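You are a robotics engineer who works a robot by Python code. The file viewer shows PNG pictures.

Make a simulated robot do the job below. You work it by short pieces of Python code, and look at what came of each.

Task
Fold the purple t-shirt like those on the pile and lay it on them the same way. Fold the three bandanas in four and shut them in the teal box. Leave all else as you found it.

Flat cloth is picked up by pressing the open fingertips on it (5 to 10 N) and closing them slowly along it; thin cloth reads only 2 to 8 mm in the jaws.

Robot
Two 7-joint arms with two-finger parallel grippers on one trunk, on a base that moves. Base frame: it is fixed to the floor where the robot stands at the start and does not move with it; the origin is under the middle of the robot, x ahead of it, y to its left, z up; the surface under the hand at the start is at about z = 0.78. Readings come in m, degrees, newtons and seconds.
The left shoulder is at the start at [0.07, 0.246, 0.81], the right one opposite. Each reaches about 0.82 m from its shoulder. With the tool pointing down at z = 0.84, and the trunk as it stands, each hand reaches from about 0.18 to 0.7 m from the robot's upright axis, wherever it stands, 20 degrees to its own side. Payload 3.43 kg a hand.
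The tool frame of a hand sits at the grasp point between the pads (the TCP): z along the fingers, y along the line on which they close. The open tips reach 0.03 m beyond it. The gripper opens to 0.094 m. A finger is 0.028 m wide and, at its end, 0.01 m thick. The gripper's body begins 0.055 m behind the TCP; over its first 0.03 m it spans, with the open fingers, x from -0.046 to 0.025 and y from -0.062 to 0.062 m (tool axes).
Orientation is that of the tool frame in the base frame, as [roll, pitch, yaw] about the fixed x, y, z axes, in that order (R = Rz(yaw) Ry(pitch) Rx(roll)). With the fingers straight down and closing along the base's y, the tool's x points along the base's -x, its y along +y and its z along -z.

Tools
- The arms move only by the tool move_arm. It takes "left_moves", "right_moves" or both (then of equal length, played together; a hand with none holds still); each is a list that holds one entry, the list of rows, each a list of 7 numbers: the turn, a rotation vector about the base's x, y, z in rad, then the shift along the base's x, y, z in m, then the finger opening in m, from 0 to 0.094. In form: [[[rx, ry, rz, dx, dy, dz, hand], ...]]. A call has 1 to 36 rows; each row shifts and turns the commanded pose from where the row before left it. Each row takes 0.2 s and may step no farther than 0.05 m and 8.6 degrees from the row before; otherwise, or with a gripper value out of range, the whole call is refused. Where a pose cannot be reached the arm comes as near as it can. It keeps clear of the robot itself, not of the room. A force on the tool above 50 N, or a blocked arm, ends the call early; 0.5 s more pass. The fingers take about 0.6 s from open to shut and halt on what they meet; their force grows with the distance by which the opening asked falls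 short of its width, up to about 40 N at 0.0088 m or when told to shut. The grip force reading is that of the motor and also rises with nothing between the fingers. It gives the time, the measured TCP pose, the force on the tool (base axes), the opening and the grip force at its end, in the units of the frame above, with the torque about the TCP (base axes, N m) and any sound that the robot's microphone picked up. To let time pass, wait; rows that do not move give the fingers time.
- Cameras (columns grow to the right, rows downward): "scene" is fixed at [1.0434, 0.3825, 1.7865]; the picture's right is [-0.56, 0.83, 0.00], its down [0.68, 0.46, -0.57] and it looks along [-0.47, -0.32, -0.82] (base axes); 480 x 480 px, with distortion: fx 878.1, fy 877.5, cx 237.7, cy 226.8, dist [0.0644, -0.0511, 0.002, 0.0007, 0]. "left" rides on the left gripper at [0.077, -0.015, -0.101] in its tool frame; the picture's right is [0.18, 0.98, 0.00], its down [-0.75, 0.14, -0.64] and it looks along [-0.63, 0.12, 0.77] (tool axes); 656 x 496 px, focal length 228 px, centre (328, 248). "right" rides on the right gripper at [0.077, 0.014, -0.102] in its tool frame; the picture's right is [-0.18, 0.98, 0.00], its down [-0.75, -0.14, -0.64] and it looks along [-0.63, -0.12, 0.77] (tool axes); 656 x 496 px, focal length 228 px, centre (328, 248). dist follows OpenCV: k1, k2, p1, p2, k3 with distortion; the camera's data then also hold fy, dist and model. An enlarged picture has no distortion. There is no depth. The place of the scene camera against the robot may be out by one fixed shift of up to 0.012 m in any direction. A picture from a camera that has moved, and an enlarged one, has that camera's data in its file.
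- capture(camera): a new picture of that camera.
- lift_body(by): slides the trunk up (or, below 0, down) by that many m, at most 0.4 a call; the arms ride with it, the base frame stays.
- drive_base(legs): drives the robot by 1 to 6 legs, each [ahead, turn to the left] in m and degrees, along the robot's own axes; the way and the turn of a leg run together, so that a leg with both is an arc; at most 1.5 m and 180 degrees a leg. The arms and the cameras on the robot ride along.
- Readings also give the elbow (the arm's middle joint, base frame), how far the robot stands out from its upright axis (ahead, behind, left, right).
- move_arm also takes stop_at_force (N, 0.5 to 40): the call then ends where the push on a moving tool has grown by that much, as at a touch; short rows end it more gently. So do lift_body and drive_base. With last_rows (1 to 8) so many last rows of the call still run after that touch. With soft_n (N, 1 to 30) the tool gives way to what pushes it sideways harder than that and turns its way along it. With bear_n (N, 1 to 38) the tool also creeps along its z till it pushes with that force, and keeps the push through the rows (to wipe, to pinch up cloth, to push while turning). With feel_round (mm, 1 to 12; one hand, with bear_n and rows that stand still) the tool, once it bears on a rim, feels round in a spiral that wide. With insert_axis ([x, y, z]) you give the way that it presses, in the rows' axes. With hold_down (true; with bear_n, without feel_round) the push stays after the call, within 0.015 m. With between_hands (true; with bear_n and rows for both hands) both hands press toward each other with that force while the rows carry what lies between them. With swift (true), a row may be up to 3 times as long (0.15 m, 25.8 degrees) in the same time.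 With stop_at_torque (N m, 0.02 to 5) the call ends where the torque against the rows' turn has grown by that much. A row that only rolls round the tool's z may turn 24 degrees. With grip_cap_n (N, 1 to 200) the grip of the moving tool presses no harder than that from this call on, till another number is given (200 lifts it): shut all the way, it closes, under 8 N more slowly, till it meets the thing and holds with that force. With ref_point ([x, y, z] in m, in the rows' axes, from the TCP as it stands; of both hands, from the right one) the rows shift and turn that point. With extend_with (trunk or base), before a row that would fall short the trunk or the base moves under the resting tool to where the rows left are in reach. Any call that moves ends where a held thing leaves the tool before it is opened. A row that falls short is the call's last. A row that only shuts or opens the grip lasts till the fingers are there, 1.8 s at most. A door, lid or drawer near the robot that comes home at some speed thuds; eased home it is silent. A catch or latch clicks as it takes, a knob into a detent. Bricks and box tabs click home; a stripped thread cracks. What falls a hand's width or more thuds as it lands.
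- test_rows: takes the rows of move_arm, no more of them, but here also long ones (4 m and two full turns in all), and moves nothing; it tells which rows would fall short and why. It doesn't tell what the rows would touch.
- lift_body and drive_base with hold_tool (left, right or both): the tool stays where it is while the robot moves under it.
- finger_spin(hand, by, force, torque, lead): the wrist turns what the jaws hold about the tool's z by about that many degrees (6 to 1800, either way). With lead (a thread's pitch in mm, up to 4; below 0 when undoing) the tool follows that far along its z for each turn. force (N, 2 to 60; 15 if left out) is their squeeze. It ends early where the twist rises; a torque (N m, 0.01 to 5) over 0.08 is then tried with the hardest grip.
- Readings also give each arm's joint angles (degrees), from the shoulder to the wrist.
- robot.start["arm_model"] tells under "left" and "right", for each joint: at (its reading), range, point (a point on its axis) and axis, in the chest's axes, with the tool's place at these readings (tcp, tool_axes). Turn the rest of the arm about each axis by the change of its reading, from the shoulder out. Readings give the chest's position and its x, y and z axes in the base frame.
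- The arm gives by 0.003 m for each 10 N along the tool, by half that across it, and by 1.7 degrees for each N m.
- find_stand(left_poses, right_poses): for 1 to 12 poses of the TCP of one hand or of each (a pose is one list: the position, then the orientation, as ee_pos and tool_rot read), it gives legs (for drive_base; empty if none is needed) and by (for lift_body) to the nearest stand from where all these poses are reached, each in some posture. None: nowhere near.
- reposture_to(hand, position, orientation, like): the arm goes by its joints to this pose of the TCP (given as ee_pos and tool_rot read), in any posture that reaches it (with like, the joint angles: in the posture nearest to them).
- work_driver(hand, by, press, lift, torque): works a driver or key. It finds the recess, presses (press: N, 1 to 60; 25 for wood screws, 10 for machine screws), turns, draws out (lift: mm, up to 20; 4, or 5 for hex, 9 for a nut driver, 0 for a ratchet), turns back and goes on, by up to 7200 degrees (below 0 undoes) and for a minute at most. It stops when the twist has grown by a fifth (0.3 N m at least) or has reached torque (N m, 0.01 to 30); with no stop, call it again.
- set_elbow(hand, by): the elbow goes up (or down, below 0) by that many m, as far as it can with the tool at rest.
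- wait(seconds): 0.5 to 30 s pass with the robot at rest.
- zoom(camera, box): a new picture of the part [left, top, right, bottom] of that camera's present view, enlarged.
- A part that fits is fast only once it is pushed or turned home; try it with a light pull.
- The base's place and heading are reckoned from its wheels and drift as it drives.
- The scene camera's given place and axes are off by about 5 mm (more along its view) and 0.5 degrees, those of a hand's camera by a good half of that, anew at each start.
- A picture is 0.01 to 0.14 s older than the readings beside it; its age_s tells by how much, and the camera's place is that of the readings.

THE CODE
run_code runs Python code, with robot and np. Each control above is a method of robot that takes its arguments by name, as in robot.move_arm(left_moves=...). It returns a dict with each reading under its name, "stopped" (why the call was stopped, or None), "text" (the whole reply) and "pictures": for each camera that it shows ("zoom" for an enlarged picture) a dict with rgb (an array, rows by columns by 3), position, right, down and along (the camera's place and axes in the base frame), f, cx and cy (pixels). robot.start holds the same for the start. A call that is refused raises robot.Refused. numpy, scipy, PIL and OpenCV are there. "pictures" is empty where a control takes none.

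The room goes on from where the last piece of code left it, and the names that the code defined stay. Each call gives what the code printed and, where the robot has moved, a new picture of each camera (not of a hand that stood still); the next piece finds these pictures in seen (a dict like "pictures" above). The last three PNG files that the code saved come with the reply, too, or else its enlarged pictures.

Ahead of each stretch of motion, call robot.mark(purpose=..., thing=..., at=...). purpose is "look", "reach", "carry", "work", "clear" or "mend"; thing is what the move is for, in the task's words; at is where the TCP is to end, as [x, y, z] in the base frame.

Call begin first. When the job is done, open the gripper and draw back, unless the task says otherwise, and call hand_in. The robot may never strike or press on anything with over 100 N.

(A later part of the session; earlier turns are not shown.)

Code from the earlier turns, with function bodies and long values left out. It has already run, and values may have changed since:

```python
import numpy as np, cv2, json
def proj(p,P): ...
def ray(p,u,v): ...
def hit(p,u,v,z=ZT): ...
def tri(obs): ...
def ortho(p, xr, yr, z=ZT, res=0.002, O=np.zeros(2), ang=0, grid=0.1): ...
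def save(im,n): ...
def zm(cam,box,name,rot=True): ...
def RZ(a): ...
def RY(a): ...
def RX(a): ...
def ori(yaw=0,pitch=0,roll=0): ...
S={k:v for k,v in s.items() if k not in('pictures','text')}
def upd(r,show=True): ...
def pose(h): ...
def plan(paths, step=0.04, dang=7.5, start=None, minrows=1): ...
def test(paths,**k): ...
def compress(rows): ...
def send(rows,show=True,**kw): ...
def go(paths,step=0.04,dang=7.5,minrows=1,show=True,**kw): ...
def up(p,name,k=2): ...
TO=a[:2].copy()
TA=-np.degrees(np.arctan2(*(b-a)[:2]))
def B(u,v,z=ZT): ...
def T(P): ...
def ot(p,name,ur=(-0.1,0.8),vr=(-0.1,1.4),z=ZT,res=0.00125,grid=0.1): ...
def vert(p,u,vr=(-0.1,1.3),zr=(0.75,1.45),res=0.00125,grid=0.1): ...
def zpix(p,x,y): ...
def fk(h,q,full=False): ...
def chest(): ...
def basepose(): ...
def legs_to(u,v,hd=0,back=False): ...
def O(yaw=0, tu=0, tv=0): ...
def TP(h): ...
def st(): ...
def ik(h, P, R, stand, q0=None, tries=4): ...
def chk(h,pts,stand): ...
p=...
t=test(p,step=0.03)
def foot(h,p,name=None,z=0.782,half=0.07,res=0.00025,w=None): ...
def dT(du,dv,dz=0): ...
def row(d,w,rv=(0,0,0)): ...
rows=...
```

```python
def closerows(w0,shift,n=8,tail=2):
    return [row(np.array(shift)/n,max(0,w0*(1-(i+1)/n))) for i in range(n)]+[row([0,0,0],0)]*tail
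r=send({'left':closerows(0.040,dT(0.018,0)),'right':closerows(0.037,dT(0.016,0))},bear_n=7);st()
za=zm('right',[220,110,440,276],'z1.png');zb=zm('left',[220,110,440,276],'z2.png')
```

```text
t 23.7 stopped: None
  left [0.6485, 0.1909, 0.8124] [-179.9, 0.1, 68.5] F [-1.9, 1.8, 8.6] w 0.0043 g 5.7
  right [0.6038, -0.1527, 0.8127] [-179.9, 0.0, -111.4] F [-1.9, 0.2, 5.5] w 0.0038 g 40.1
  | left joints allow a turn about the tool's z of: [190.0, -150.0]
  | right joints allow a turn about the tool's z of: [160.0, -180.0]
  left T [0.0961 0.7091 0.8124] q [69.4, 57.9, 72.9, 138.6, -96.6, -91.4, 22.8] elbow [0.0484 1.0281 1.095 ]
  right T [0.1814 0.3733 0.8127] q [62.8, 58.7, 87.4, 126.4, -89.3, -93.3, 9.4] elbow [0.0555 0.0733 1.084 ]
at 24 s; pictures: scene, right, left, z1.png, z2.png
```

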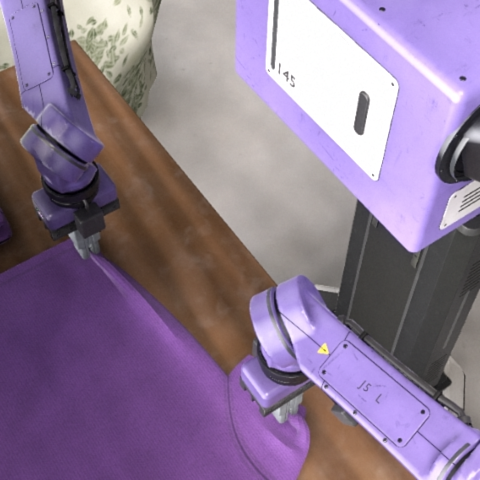

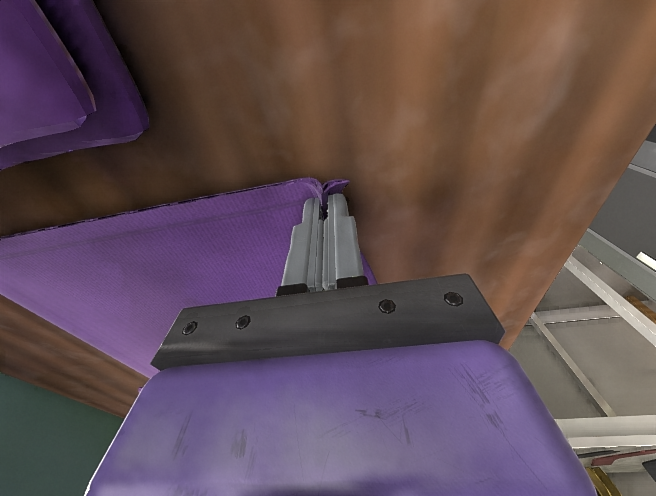

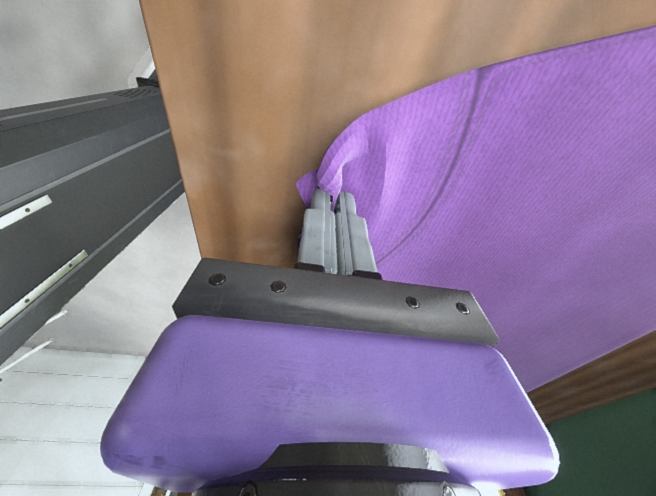

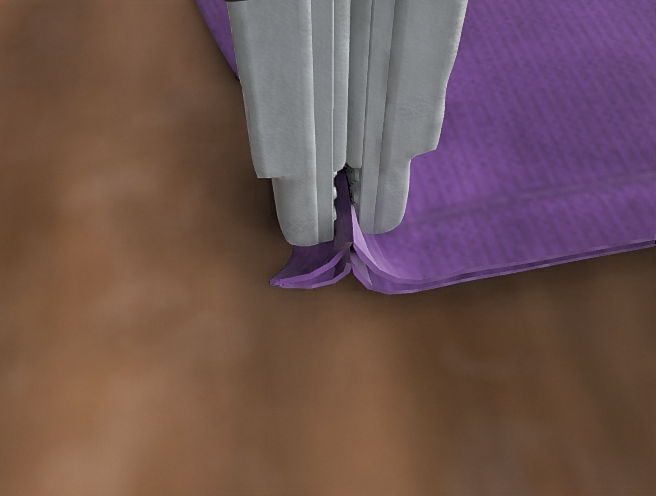

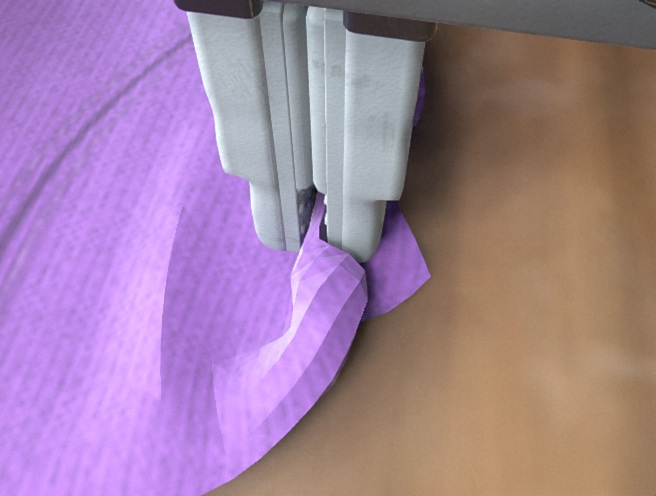

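```python
def tip(u,v,z,R,w=None): return (B(u,v,z)-R.apply([0,0,0.03]),R,w)
def TIP(h):
    P,R=pose(h);return T(P+R.apply([0,0,0.03]))
def arc(h,u1,v1,z1,H,yaw,t0,t1,n=8,w=0.0,axis='u'):
    a=TIP(h);L=[]
    for i in range(1,n+1):
        f=i/n;th=np.pi*f;g=(1-np.cos(th))/2;g=0.75*g+0.25*f
        t=t0+(t1-t0)*f
        R=O(yaw,t,0) if axis=='u' else O(yaw,0,t)
        L.append(tip(a[0]+(u1-a[0])*g,a[1]+(v1-a[1])*g,a[2]+(z1-a[2])*g+H*np.sin(th),R,w))
    return L
p={'left':arc('left',0.338,0.709,0.799,0.095,-90,0,-35),'right':arc('right',0.255,0.373,0.798,0.027,90,0,-35)}
t=test(p,step=0.022)
if 'short' not in t['text']:
    robot.mark(purpose='work',thing='purple t-shirt, fold near side in',at=p['left'][-1][0].tolist())
    go(p,step=0.022);st();print(TIP('left'),TIP('right'))
```

```text
every row is in reach
t 27.5 stopped: None
  left [0.8908, 0.0952, 0.8216] [-145.1, -0.1, 68.2] F [0.4, -0.1, -0.2] w 0.0043 g 4.9
  right [0.689, -0.1873, 0.8206] [145.0, -0.3, -111.7] F [-0.5, 0.7, 3.4] w 0.0035 g 39.8
  | left joints allow a turn about the tool's z of: [170.0, -210.0]
  | right joints allow a turn about the tool's z of: [240.0, -190.0]
  left T [0.3566 0.7096 0.8216] q [75.1, 9.3, 79.9, 34.7, -27.6, -128.8, -19.3] elbow [0.1673 0.8182 1.086 ]
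  right T [0.2733 0.3726 0.8206] q [71.8, 34.5, 85.4, 76.7, -36.1, -120.8, -5.1] elbow [0.1398 0.167  1.084 ]
[0.3394 0.7097 0.797 ] [0.2561 0.3724 0.796 ]
at 28 s; pictures: scene, right, left
```

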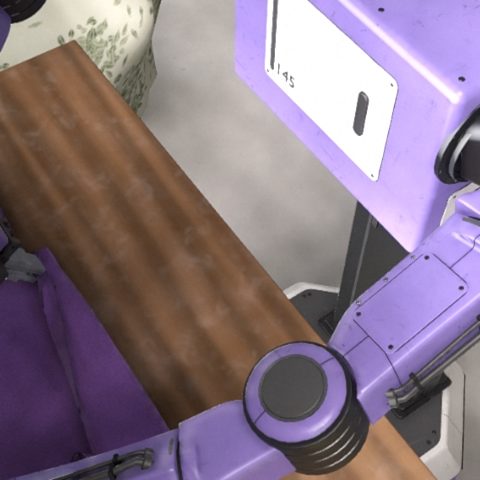

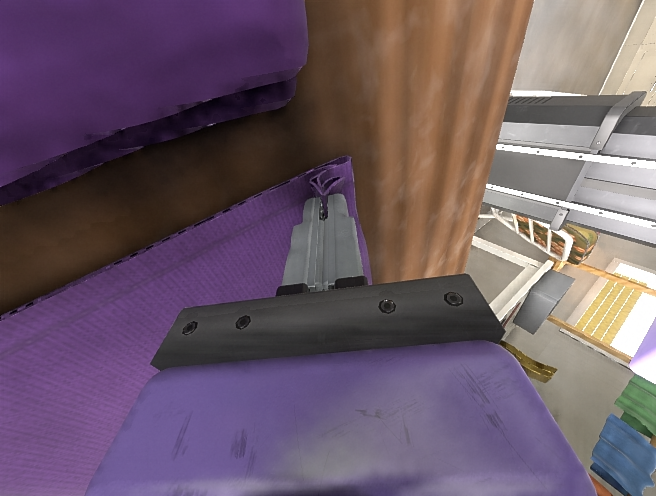

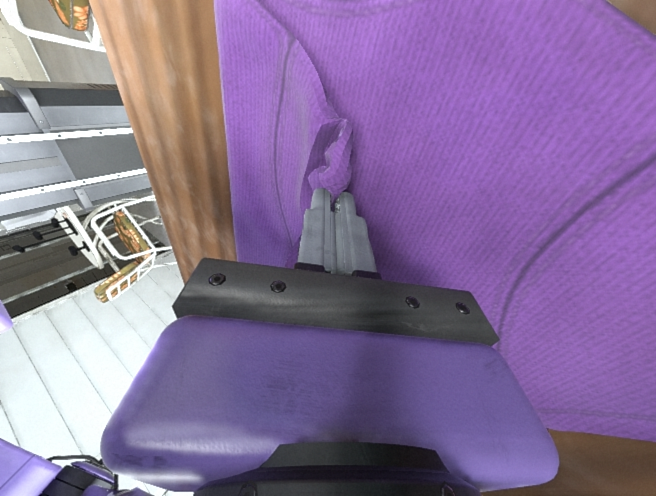

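```python
def three(ur=(0.1,0.55),vr=(0.28,0.92),z=0.786,res=0.0008,cams=('left','right','scene'),pics=None,grid=0.05):
    pics=pics or seen
    for i,c in enumerate(cams): ot(pics[c],f'o{i+1}.png',ur,vr,z,res,grid)
three()
```

```text
at 28 s; pictures: o1.png, o2.png, o3.png
```

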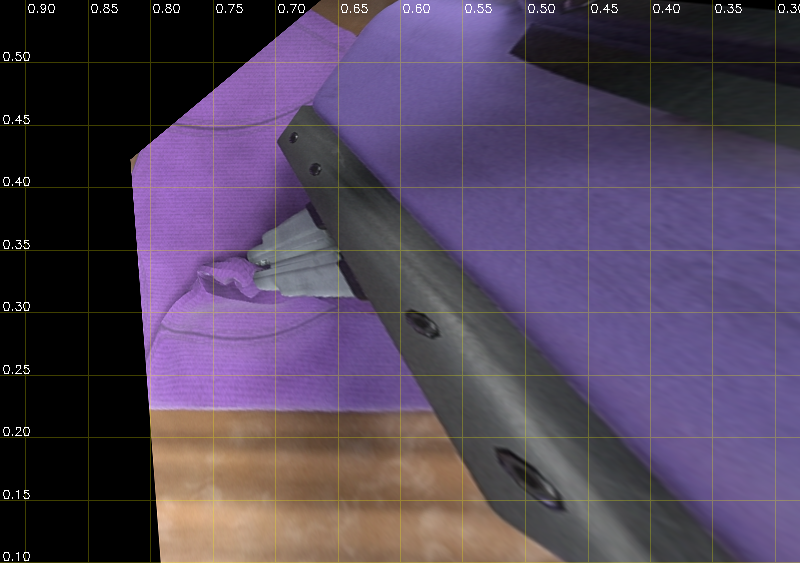

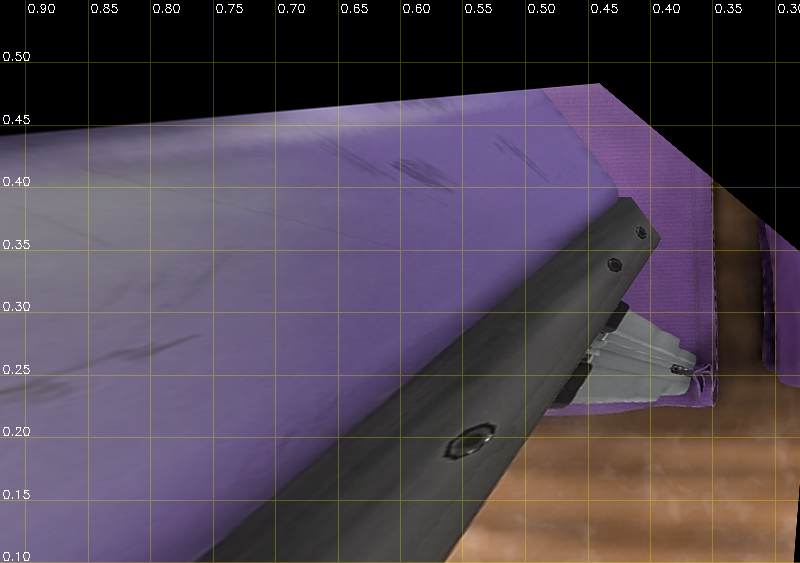

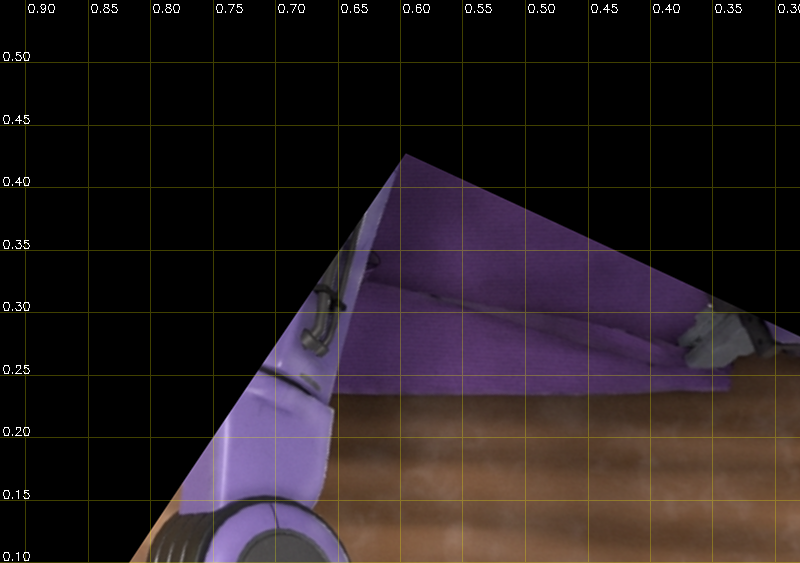

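```python
a=TIP('left');b=TIP('right')
p={'left':[tip(a[0]+0.006,a[1],a[2]+0.004,O(-90,-32),0.022),tip(a[0]+0.022,a[1],a[2]+0.003,O(-90,-22),0.022)],
   'right':[tip(b[0]+0.006,b[1],b[2]+0.005,O(90,-32),0.022),tip(b[0]+0.022,b[1],b[2]+0.004,O(90,-22),0.022)]}
robot.mark(purpose='clear',thing='purple t-shirt',at=p['left'][-1][0].tolist())
go(p,step=0.005,dang=3);print(TIP('left'),TIP('right'))
za=zm('right',[220,110,440,276],'z1.png');zb=zm('left',[220,90,440,256],'z2.png')
```

```text
t 29.2 stopped: None
  left [0.906, 0.0885, 0.8271] [-157.9, 0.1, 68.0] F [-0.3, 0.4, -0.5] w 0.0221 g 0.0
  right [0.7044, -0.1941, 0.8276] [157.8, 0.1, -111.7] F [-0.7, 0.7, 1.5] w 0.0216 g 0.0
  | left joints allow a turn about the tool's z of: [160.0, -230.0]
  | right joints allow a turn about the tool's z of: [250.0, -190.0]
[0.3619 0.709  0.7993] [0.2788 0.372  0.7998]
at 29 s; pictures: scene, right, left, z1.png, z2.png
```

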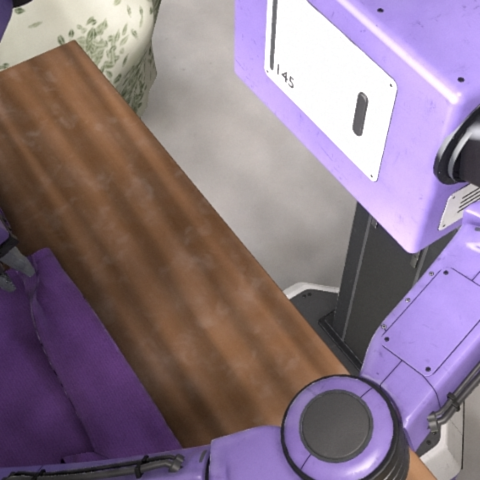

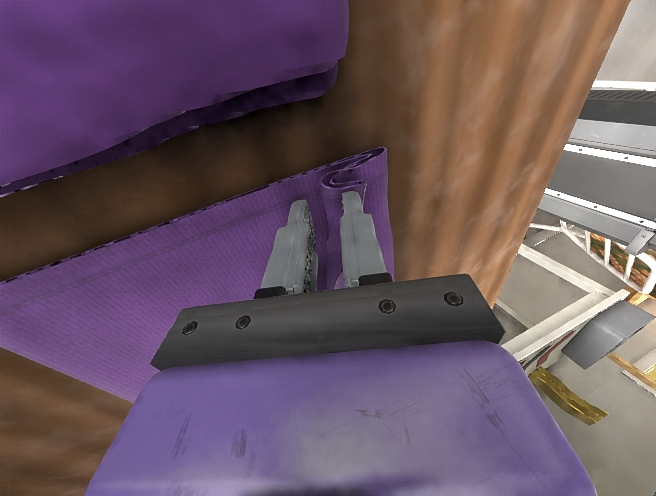

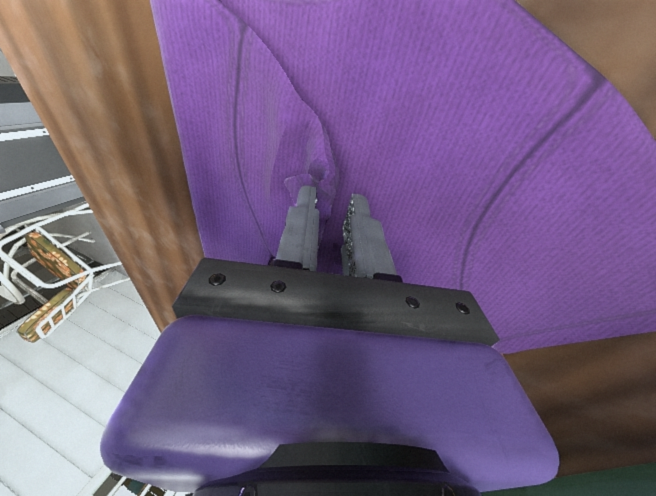

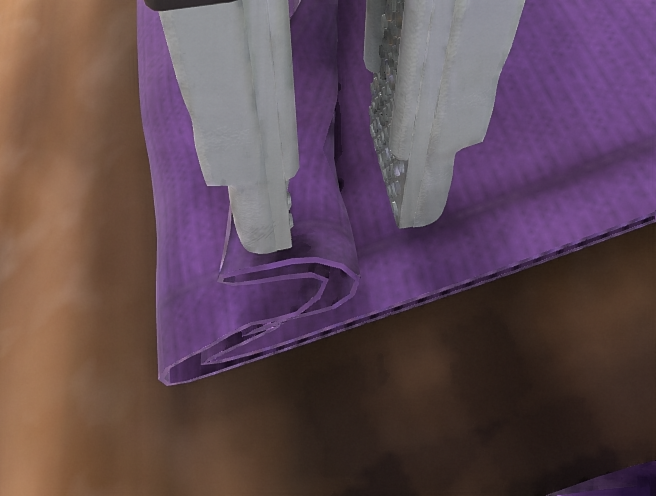

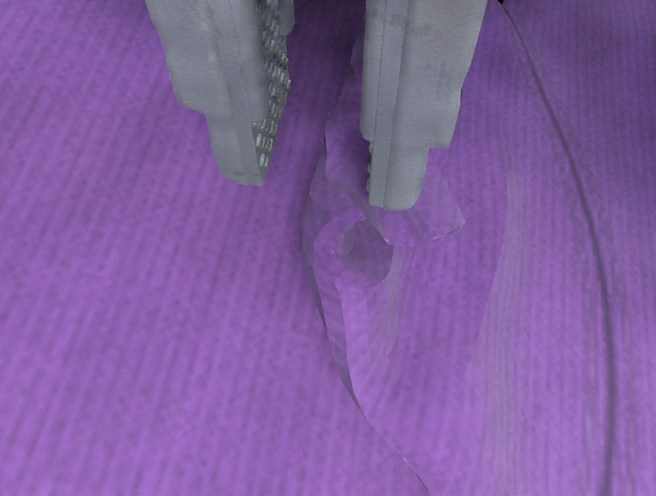

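```python
def sect(p,v,ur,zr,res=0.0002,grid=0.01):
    zs=np.arange(zr[1],zr[0],-res);us=np.arange(ur[0],ur[1],res)
    U,Z=np.meshgrid(us,zs);c,s_=np.cos(np.radians(TA)),np.sin(np.radians(TA))
    P=np.stack([TO[0]+c*U-s_*v,TO[1]+s_*U+c*v,Z],-1)
    uv=np.nan_to_num(proj(p,P),nan=-10).astype(np.float32)
    im=cv2.remap(p['rgb'],uv[...,0],uv[...,1],cv2.INTER_CUBIC);ov=im.copy()
    for x in np.arange(np.ceil(zr[0]/grid)*grid,zr[1],grid):
        r=int(round((zr[1]-x)/res));cv2.line(ov,(0,r),(im.shape[1],r),(255,255,0),1);cv2.putText(im,f'{x:.2f}',(2,r-2),0,0.4,(255,255,255),1)
    for y in np.arange(np.ceil(ur[0]/grid)*grid,ur[1],grid):
        r=int(round((y-ur[0])/res));cv2.line(ov,(r,0),(r,im.shape[0]),(255,255,0),1);cv2.putText(im,f'{y:.2f}',(r+2,12),0,0.4,(255,255,255),1)
    return cv2.addWeighted(im,0.8,ov,0.2,0)
save(sect(za,0.348,(0.20,0.34),(0.77,0.84)),'o1.png')
ot(zb,'o2.png',(0.27,0.42),(0.66,0.81),0.79,0.00025,0.02);
```

```text
at 29 s; pictures: o1.png, o2.png
```

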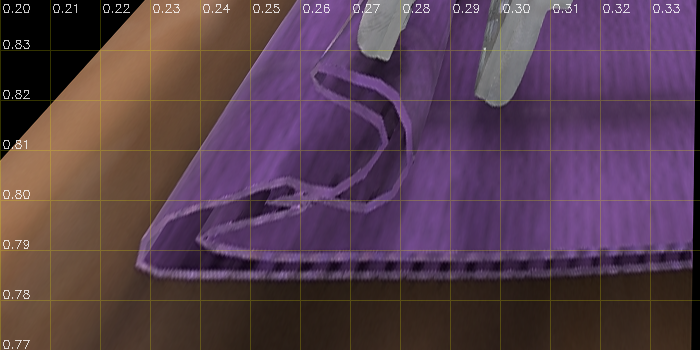

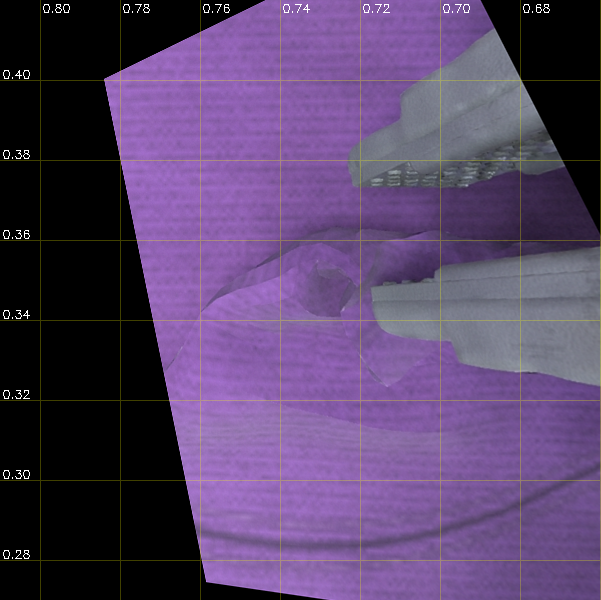

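```python
p={'left':[tip(0.371,0.711,0.795,O(-90,-8),0.022),tip(0.40,0.711,0.791,O(-90,0),0.022),tip(0.428,0.711,0.790,O(-90,0),0.022)],
   'right':[tip(0.288,0.370,0.795,O(90,-8),0.022),tip(0.314,0.370,0.791,O(90,0),0.022),tip(0.338,0.370,0.790,O(90,0),0.022)]}
robot.mark(purpose='work',thing='purple t-shirt, smooth the folded side',at=p['left'][-1][0].tolist())
go(p,step=0.01,dang=5);print(TIP('left'),TIP('right'))
za=zm('right',[220,90,460,271],'z1.png');zb=zm('left',[180,90,420,271],'z2.png')
```

```text
t 31.5 stopped: None
  left [0.9573, 0.0708, 0.82] [179.9, 0.1, 68.5] F [0.0, -0.3, 0.5] w 0.0221 g 0.1
  right [0.7481, -0.2132, 0.8199] [179.9, 0.2, -111.6] F [-0.2, -0.1, -0.4] w 0.0216 g 0.0
  | left joints allow a turn about the tool's z of: [150.0, -250.0]
  | right joints allow a turn about the tool's z of: [180.0, -160.0]
[0.4274 0.7114 0.79  ] [0.3378 0.3704 0.7899]
at 32 s; pictures: scene, right, left, z1.png, z2.png
```

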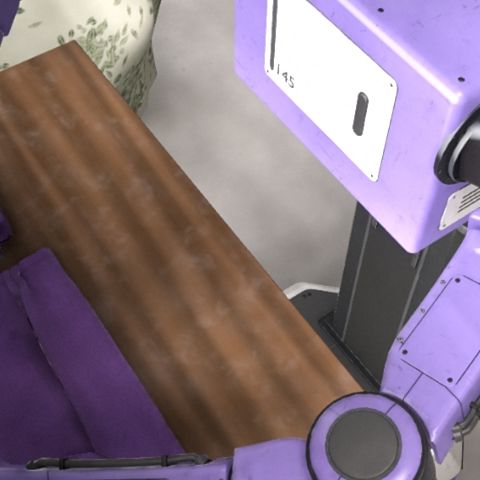

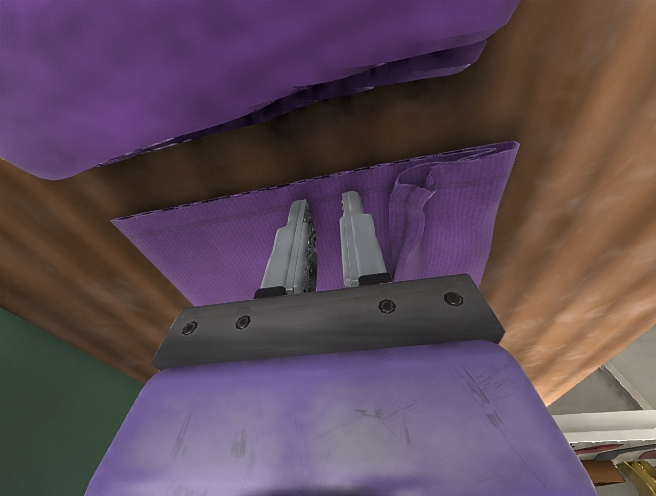

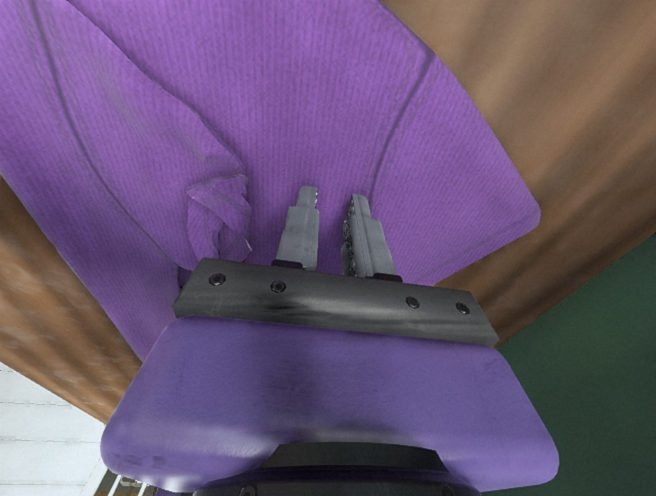

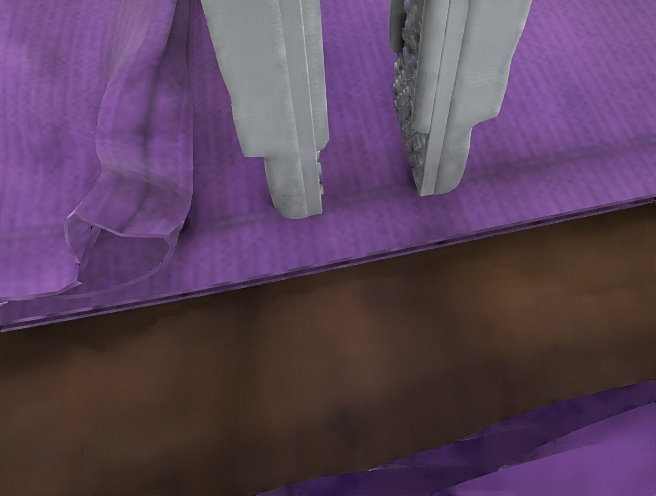

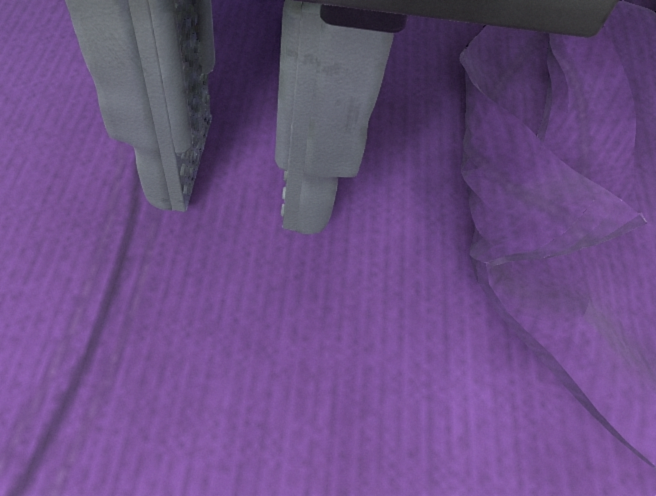

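```python
p={'left':[(B(0.44,0.712,0.865),O(-90),0.03),(B(0.47,0.713,0.89),O(-90),0.03)],
   'right':[(B(0.355,0.371,0.865),O(90),0.03),(B(0.39,0.372,0.89),O(90),0.03)]}
robot.mark(purpose='reach',thing='purple t-shirt, far sleeve and hem corner',at=B(0.568,0.713,0.812).tolist())
go(p,step=0.03,show=False)
upd(robot.drive_base(legs=[[0.085,0]]));print(basepose(),S['chest position']);st()
three((0.15,0.65),(0.28,0.92),cams=('left','right'))
```

```text
t 35.1 stopped: None
  left [1.0788, 0.0242, 0.8895] [-179.9, -0.1, 68.4] F [-0.3, -0.2, 0.4] w 0.0292 g 0.0
  right [0.8772, -0.2622, 0.8894] [-179.8, -0.1, -111.7] F [0.2, -0.1, -0.3] w 0.0294 g 0.1
(np.float64(-0.0889), np.float64(0.5498), np.float64(0.9686853135682973)) [0.416, 0.1112, 1.1654]
  left T [0.5575 0.713  0.8895] q [83.4, 16.8, 86.1, 48.2, -61.1, -97.8, -29.3] elbow [0.2576 0.8562 1.131 ]
  right T [0.4759 0.3724 0.8894] q [76.3, 38.3, 95.4, 84.0, -68.3, -103.4, -11.1] elbow [0.2237 0.1509 1.11  ]
at 35 s; pictures: scene, right, left, o1.png, o2.png
```

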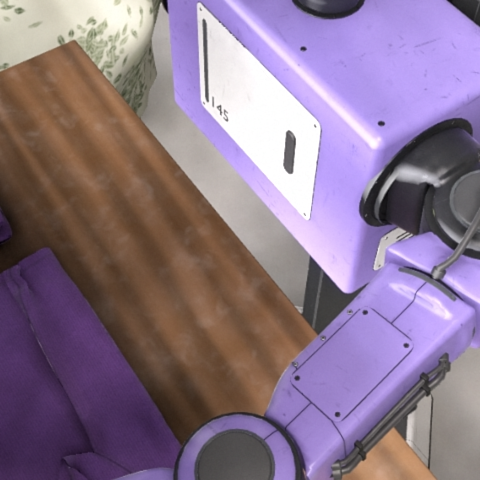

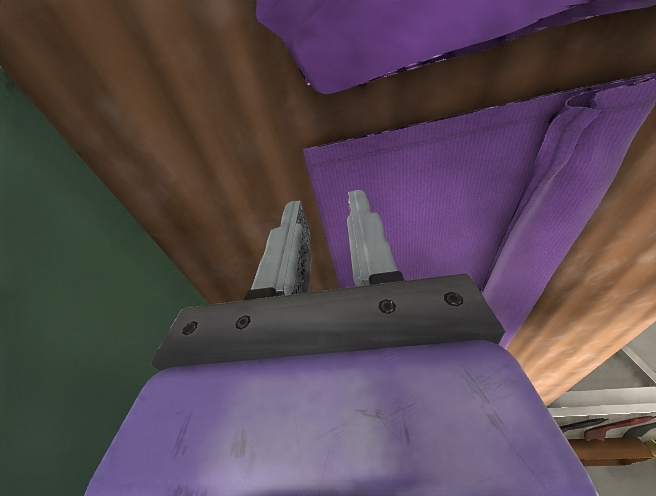

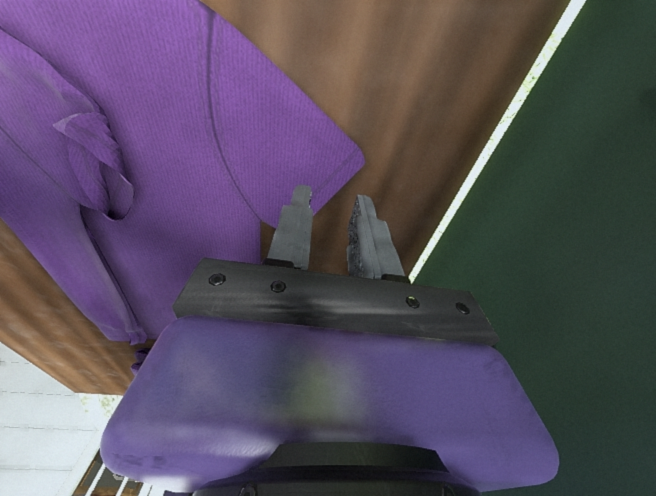

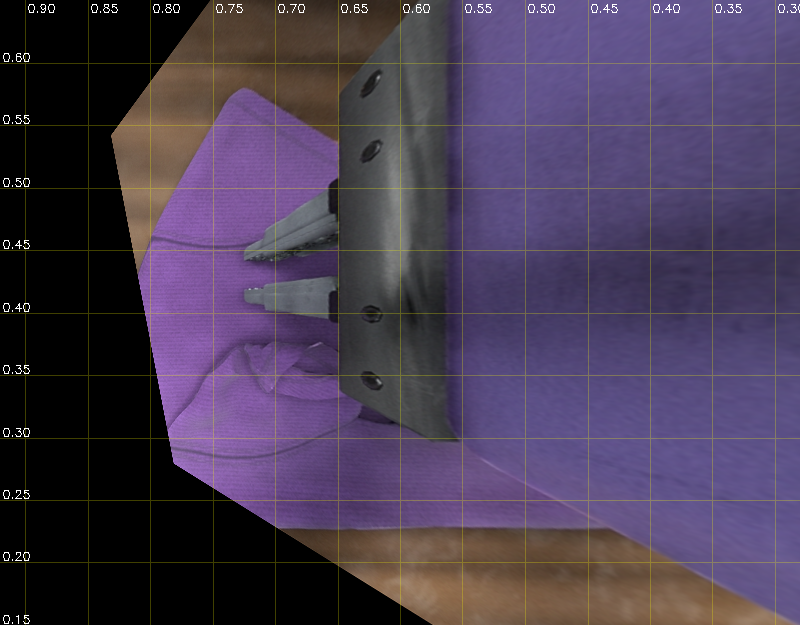

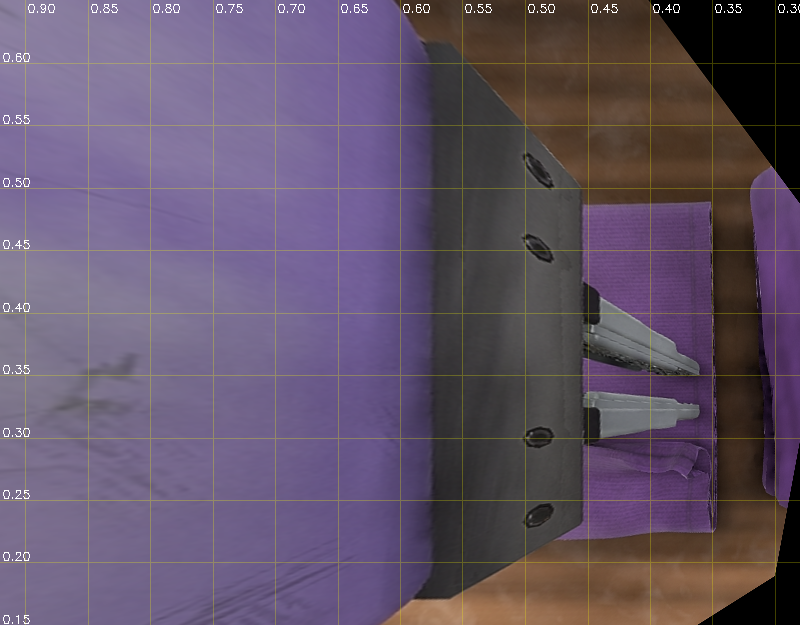

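```python
P3={c:dict(seen[c]) for c in seen}
three((0.15,0.72),(0.28,0.92),z=0.782,cams=('left','right','scene'))
```

```text
at 35 s; pictures: o1.png, o2.png, o3.png
```

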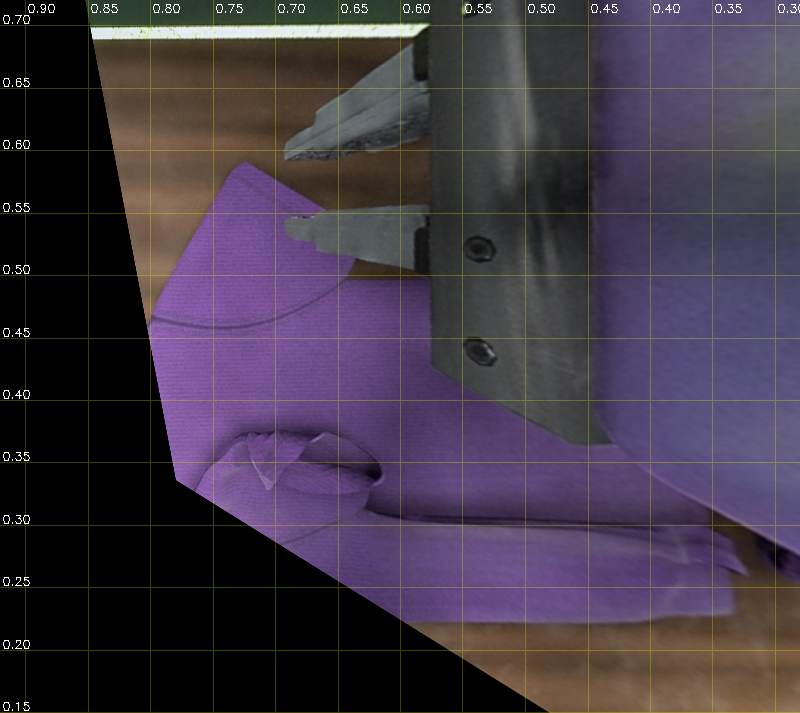

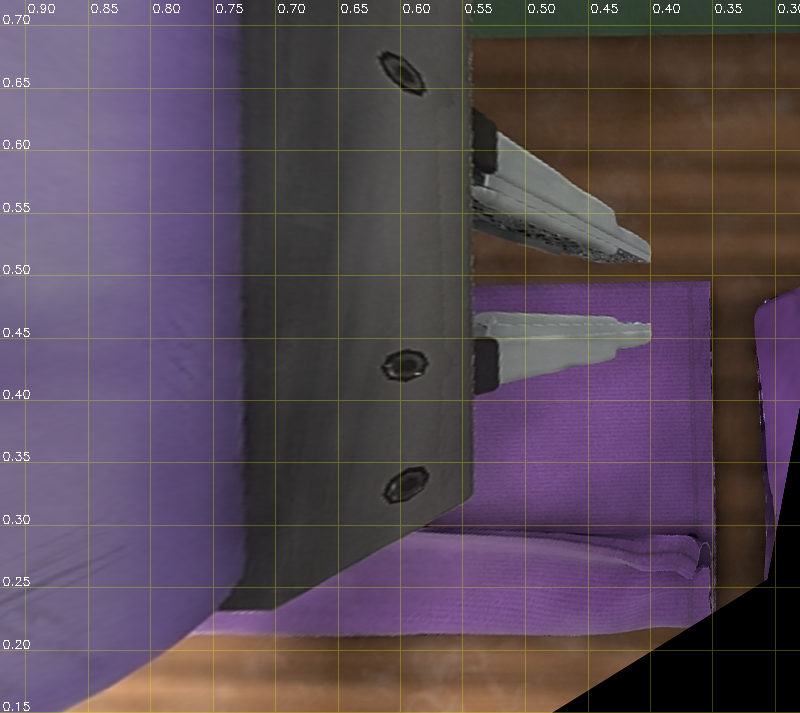

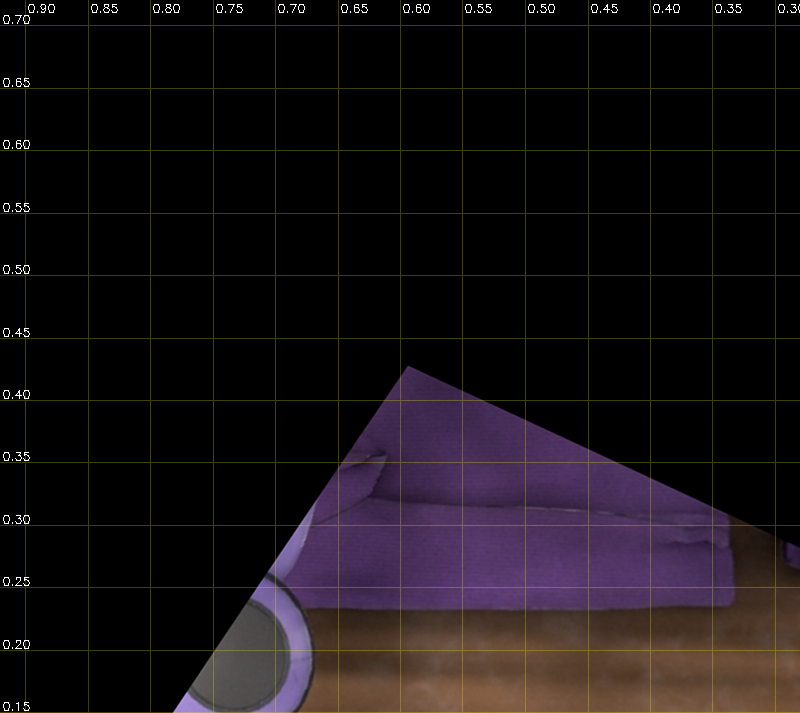

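```python
def pinch(shifts,w0,force=7,n=7,pre=5):
    rows={h:[row([0,0,-0.002],w0[h])]*2+[row([0,0,0],w0[h])]*(pre-2) for h in shifts}
    r=send(rows,show=False,bear_n=force)
    print('touch',{h:(TP(h),S[h+'_wrist_force']) for h in shifts},r['stopped'])
    if min(S[h+'_wrist_force'][2] for h in shifts)<force*0.6:
        r=send({h:[row([0,0,0],w0[h])]*3 for h in shifts},show=False,bear_n=force)
        print('touch',{h:(TP(h),S[h+'_wrist_force']) for h in shifts},r['stopped'])
    r=send({h:closerows(w0[h],shifts[h],n) for h in shifts},bear_n=force);st()
    return r
p={'left':[(B(0.565,0.716,0.819),O(-90),0.03)],'right':[(B(0.475,0.372,0.819),O(90),0.03)]}
t=test(p,step=0.02)
if 'short' not in t['text']:
    go(p,step=0.02,show=False)
    pinch({'left':dT(-0.013,0),'right':dT(-0.013,0)},{'left':0.03,'right':0.03})
    za=zm('right',[220,110,440,276],'z1.png');zb=zm('left',[220,110,440,276],'z2.png')
```

```text
every row is in reach
touch {'left': (array([0.5635, 0.7162, 0.8124]), [0.2, 1.2, 8.6]), 'right': (array([0.4736, 0.3724, 0.8126]), [-0.7, -1.2, 8.3])} None
t 39.7 stopped: None
  left [1.0739, 0.0293, 0.8125] [179.4, 0.0, 68.4] F [1.1, -0.6, 6.3] w 0.0019 g 40.3
  right [0.8636, -0.2569, 0.8126] [-179.6, 0.0, -111.8] F [1.6, -1.6, 7.9] w 0.0038 g 39.7
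  | left joints allow a turn about the tool's z of: [130.0, -220.0]
  | right joints allow a turn about the tool's z of: [190.0, -150.0]
  left T [0.5511 0.716  0.8125] q [77.3, 13.9, 81.6, 42.1, -65.0, -86.5, -36.4] elbow [0.2537 0.8418 1.098 ]
  right T [0.4613 0.3723 0.8126] q [69.5, 37.4, 92.3, 81.9, -77.5, -92.6, -15.5] elbow [0.2165 0.1555 1.08  ]
at 40 s; pictures: scene, right, left, z1.png, z2.png
```

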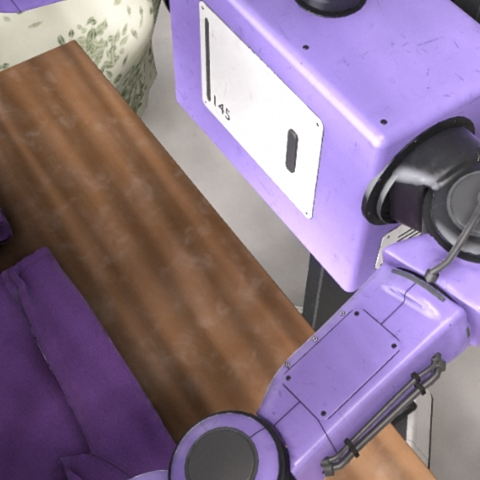

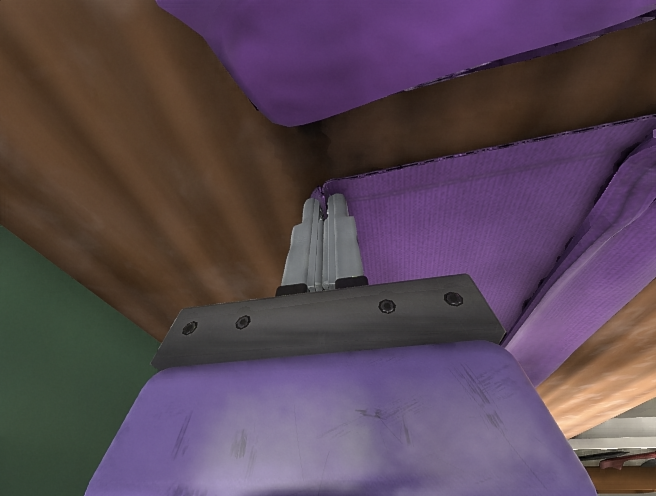

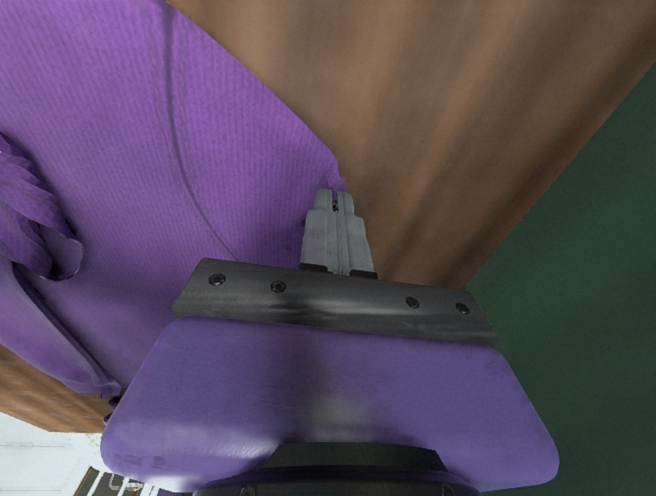

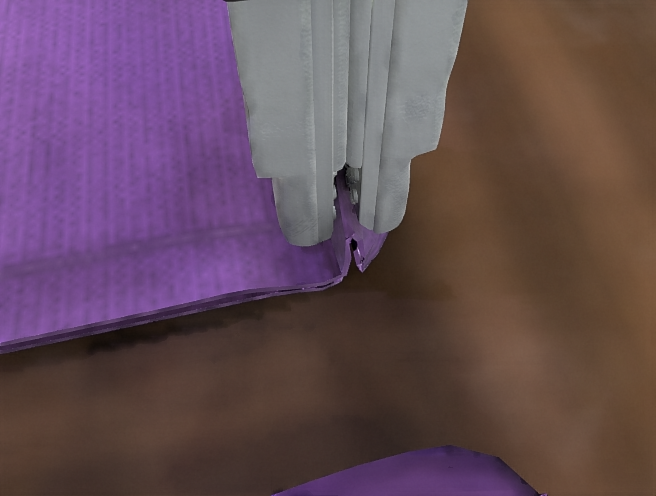

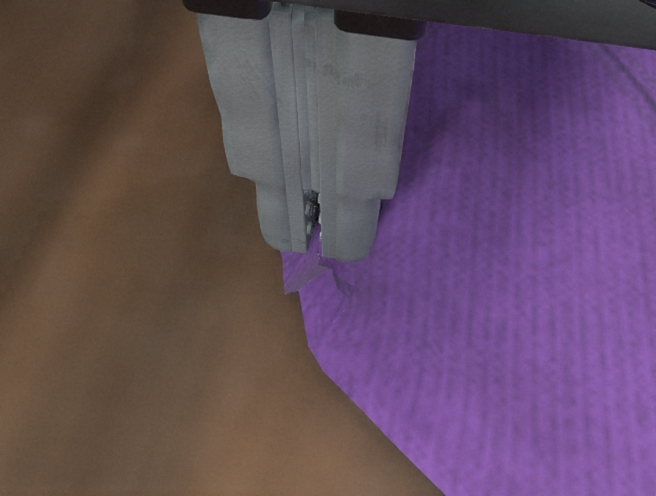

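```python
p={'left':arc('left',0.282,0.716,0.806,0.10,-90,0,35),'right':arc('right',0.372,0.373,0.799,0.032,90,0,40)}
t=test(p,step=0.022)
if 'short' not in t['text']:
    robot.mark(purpose='work',thing='purple t-shirt, fold far side in',at=p['left'][-1][0].tolist())
    go(p,step=0.022);st();print(TIP('left'),TIP('right'))
    cur={c:robot.capture(camera=c)['pictures'][c] for c in('left','right')}
    three((0.15,0.55),(0.28,0.92),z=0.786,cams=('left','right'),pics=cur)
```

```text
every row is in reach
t 44.0 stopped: None
  left [0.8075, 0.1352, 0.8274] [145.6, -0.1, 68.2] F [-1.3, -1.5, 1.4] w 0.0019 g 40.0
  right [0.7625, -0.2164, 0.8181] [-140.2, 0.0, -111.6] F [-1.1, -1.1, -1.1] w 0.0038 g 40.2
  | left joints allow a turn about the tool's z of: [270.0, -150.0]
  | right joints allow a turn about the tool's z of: [180.0, -280.0]
  left T [0.2644 0.716  0.8274] q [78.1, 56.4, 58.2, 140.7, -137.5, -89.8, 39.2] elbow [0.1448 1.0266 1.112 ]
  right T [0.3524 0.3727 0.8181] q [58.3, 59.7, 82.7, 128.5, -143.5, -81.6, 22.8] elbow [0.1294 0.0714 1.071 ]
[0.2813 0.716  0.8026] [0.3716 0.3727 0.7951]
at 44 s; pictures: scene, right, left, o1.png, o2.png
```

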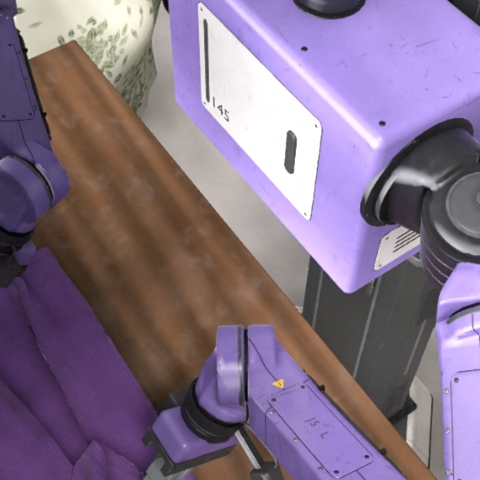

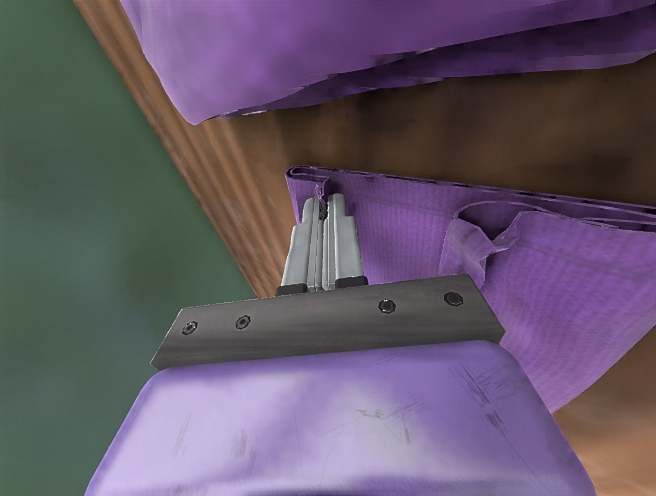

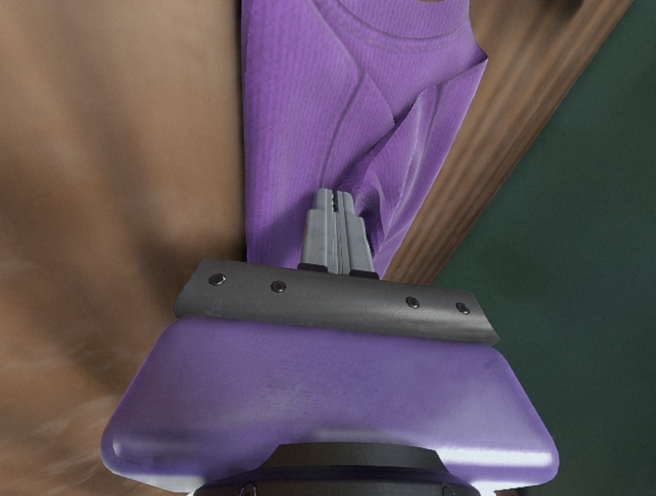

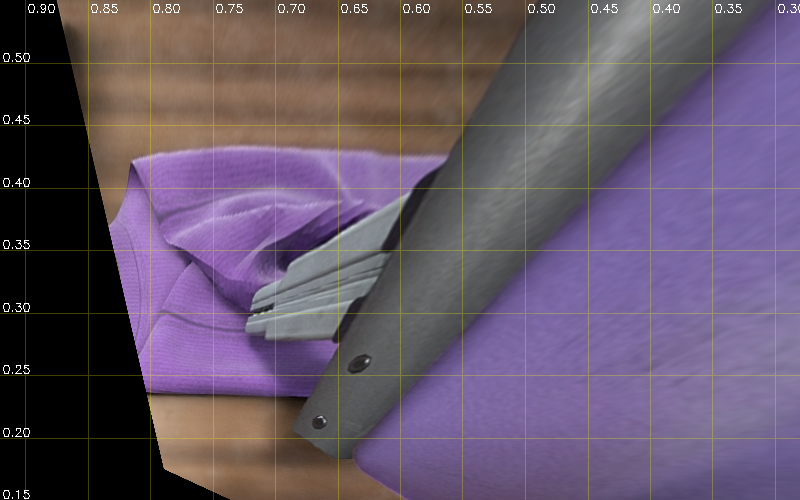

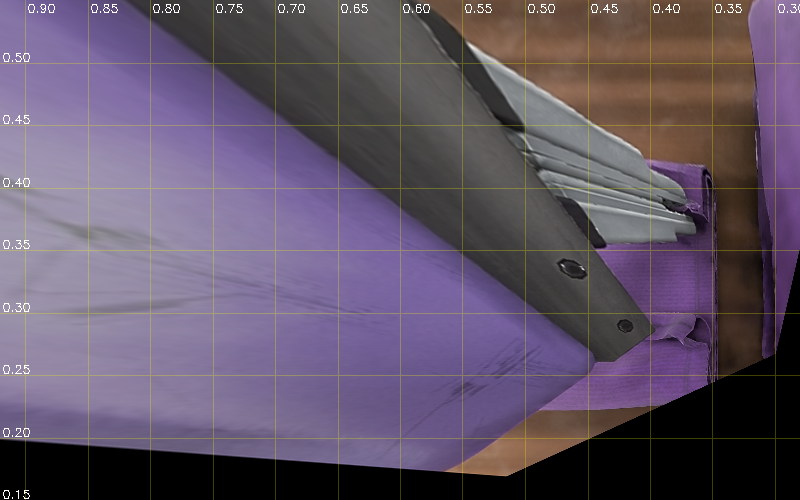

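```python
a=TIP('left');b=TIP('right')
p={'left':[tip(a[0]-0.004,a[1],a[2]+0.004,O(-90,28),0.018),tip(a[0]-0.018,a[1],0.803,O(-90,10),0.018),tip(a[0]-0.036,a[1],0.802,O(-90,0),0.018)],
   'right':[tip(b[0]-0.004,b[1],b[2]+0.005,O(90,32),0.018),tip(b[0]-0.020,b[1],0.794,O(90,10),0.018),tip(b[0]-0.052,b[1],0.791,O(90,0),0.018)]}
robot.mark(purpose='clear',thing='purple t-shirt',at=B(0.30,0.70,1.0).tolist())
go(p,step=0.008,dang=5,show=False)
p={'left':[(B(0.265,0.712,0.88),O(-90),0.03),(B(0.29,0.68,1.0),O(-90),0.035)],'right':[(B(0.315,0.372,0.87),O(90),0.03),(B(0.28,0.39,0.99),O(90),0.035)]}
t=test(p)
if 'short' not in t['text']:
    go(p);st()
def cap(cams=('left','right')): return {c:robot.capture(camera=c)['pictures'][c] for c in cams}
cur=cap(('left','right','scene'))
three((0.15,0.55),(0.28,0.92),z=0.79,pics=cur)
```

```text
every row is in reach
t 48.9 stopped: None
  left [0.8183, 0.0926, 1.0002] [180.0, -0.2, 68.1] F [0.0, -0.4, 0.0] w 0.0332 g 0.1
  right [0.7012, -0.1739, 0.9897] [179.6, 0.0, -111.6] F [-0.5, -0.1, -0.1] w 0.0351 g 0.0
  | left joints allow a turn about the tool's z of: [230.0, -240.0]
  | right joints allow a turn about the tool's z of: [250.0, -220.0]
  left T [0.2902 0.6804 1.0002] q [108.0, 47.8, 76.3, 126.3, -49.7, -99.9, 16.1] elbow [0.1789 0.995  1.227 ]
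  right T [0.2797 0.3895 0.9897] q [89.2, 58.4, 93.2, 131.9, -51.3, -112.7, 21.2] elbow [0.1621 0.0758 1.166 ]
at 49 s; pictures: scene, right, left, o1.png, o2.png, o3.png
```

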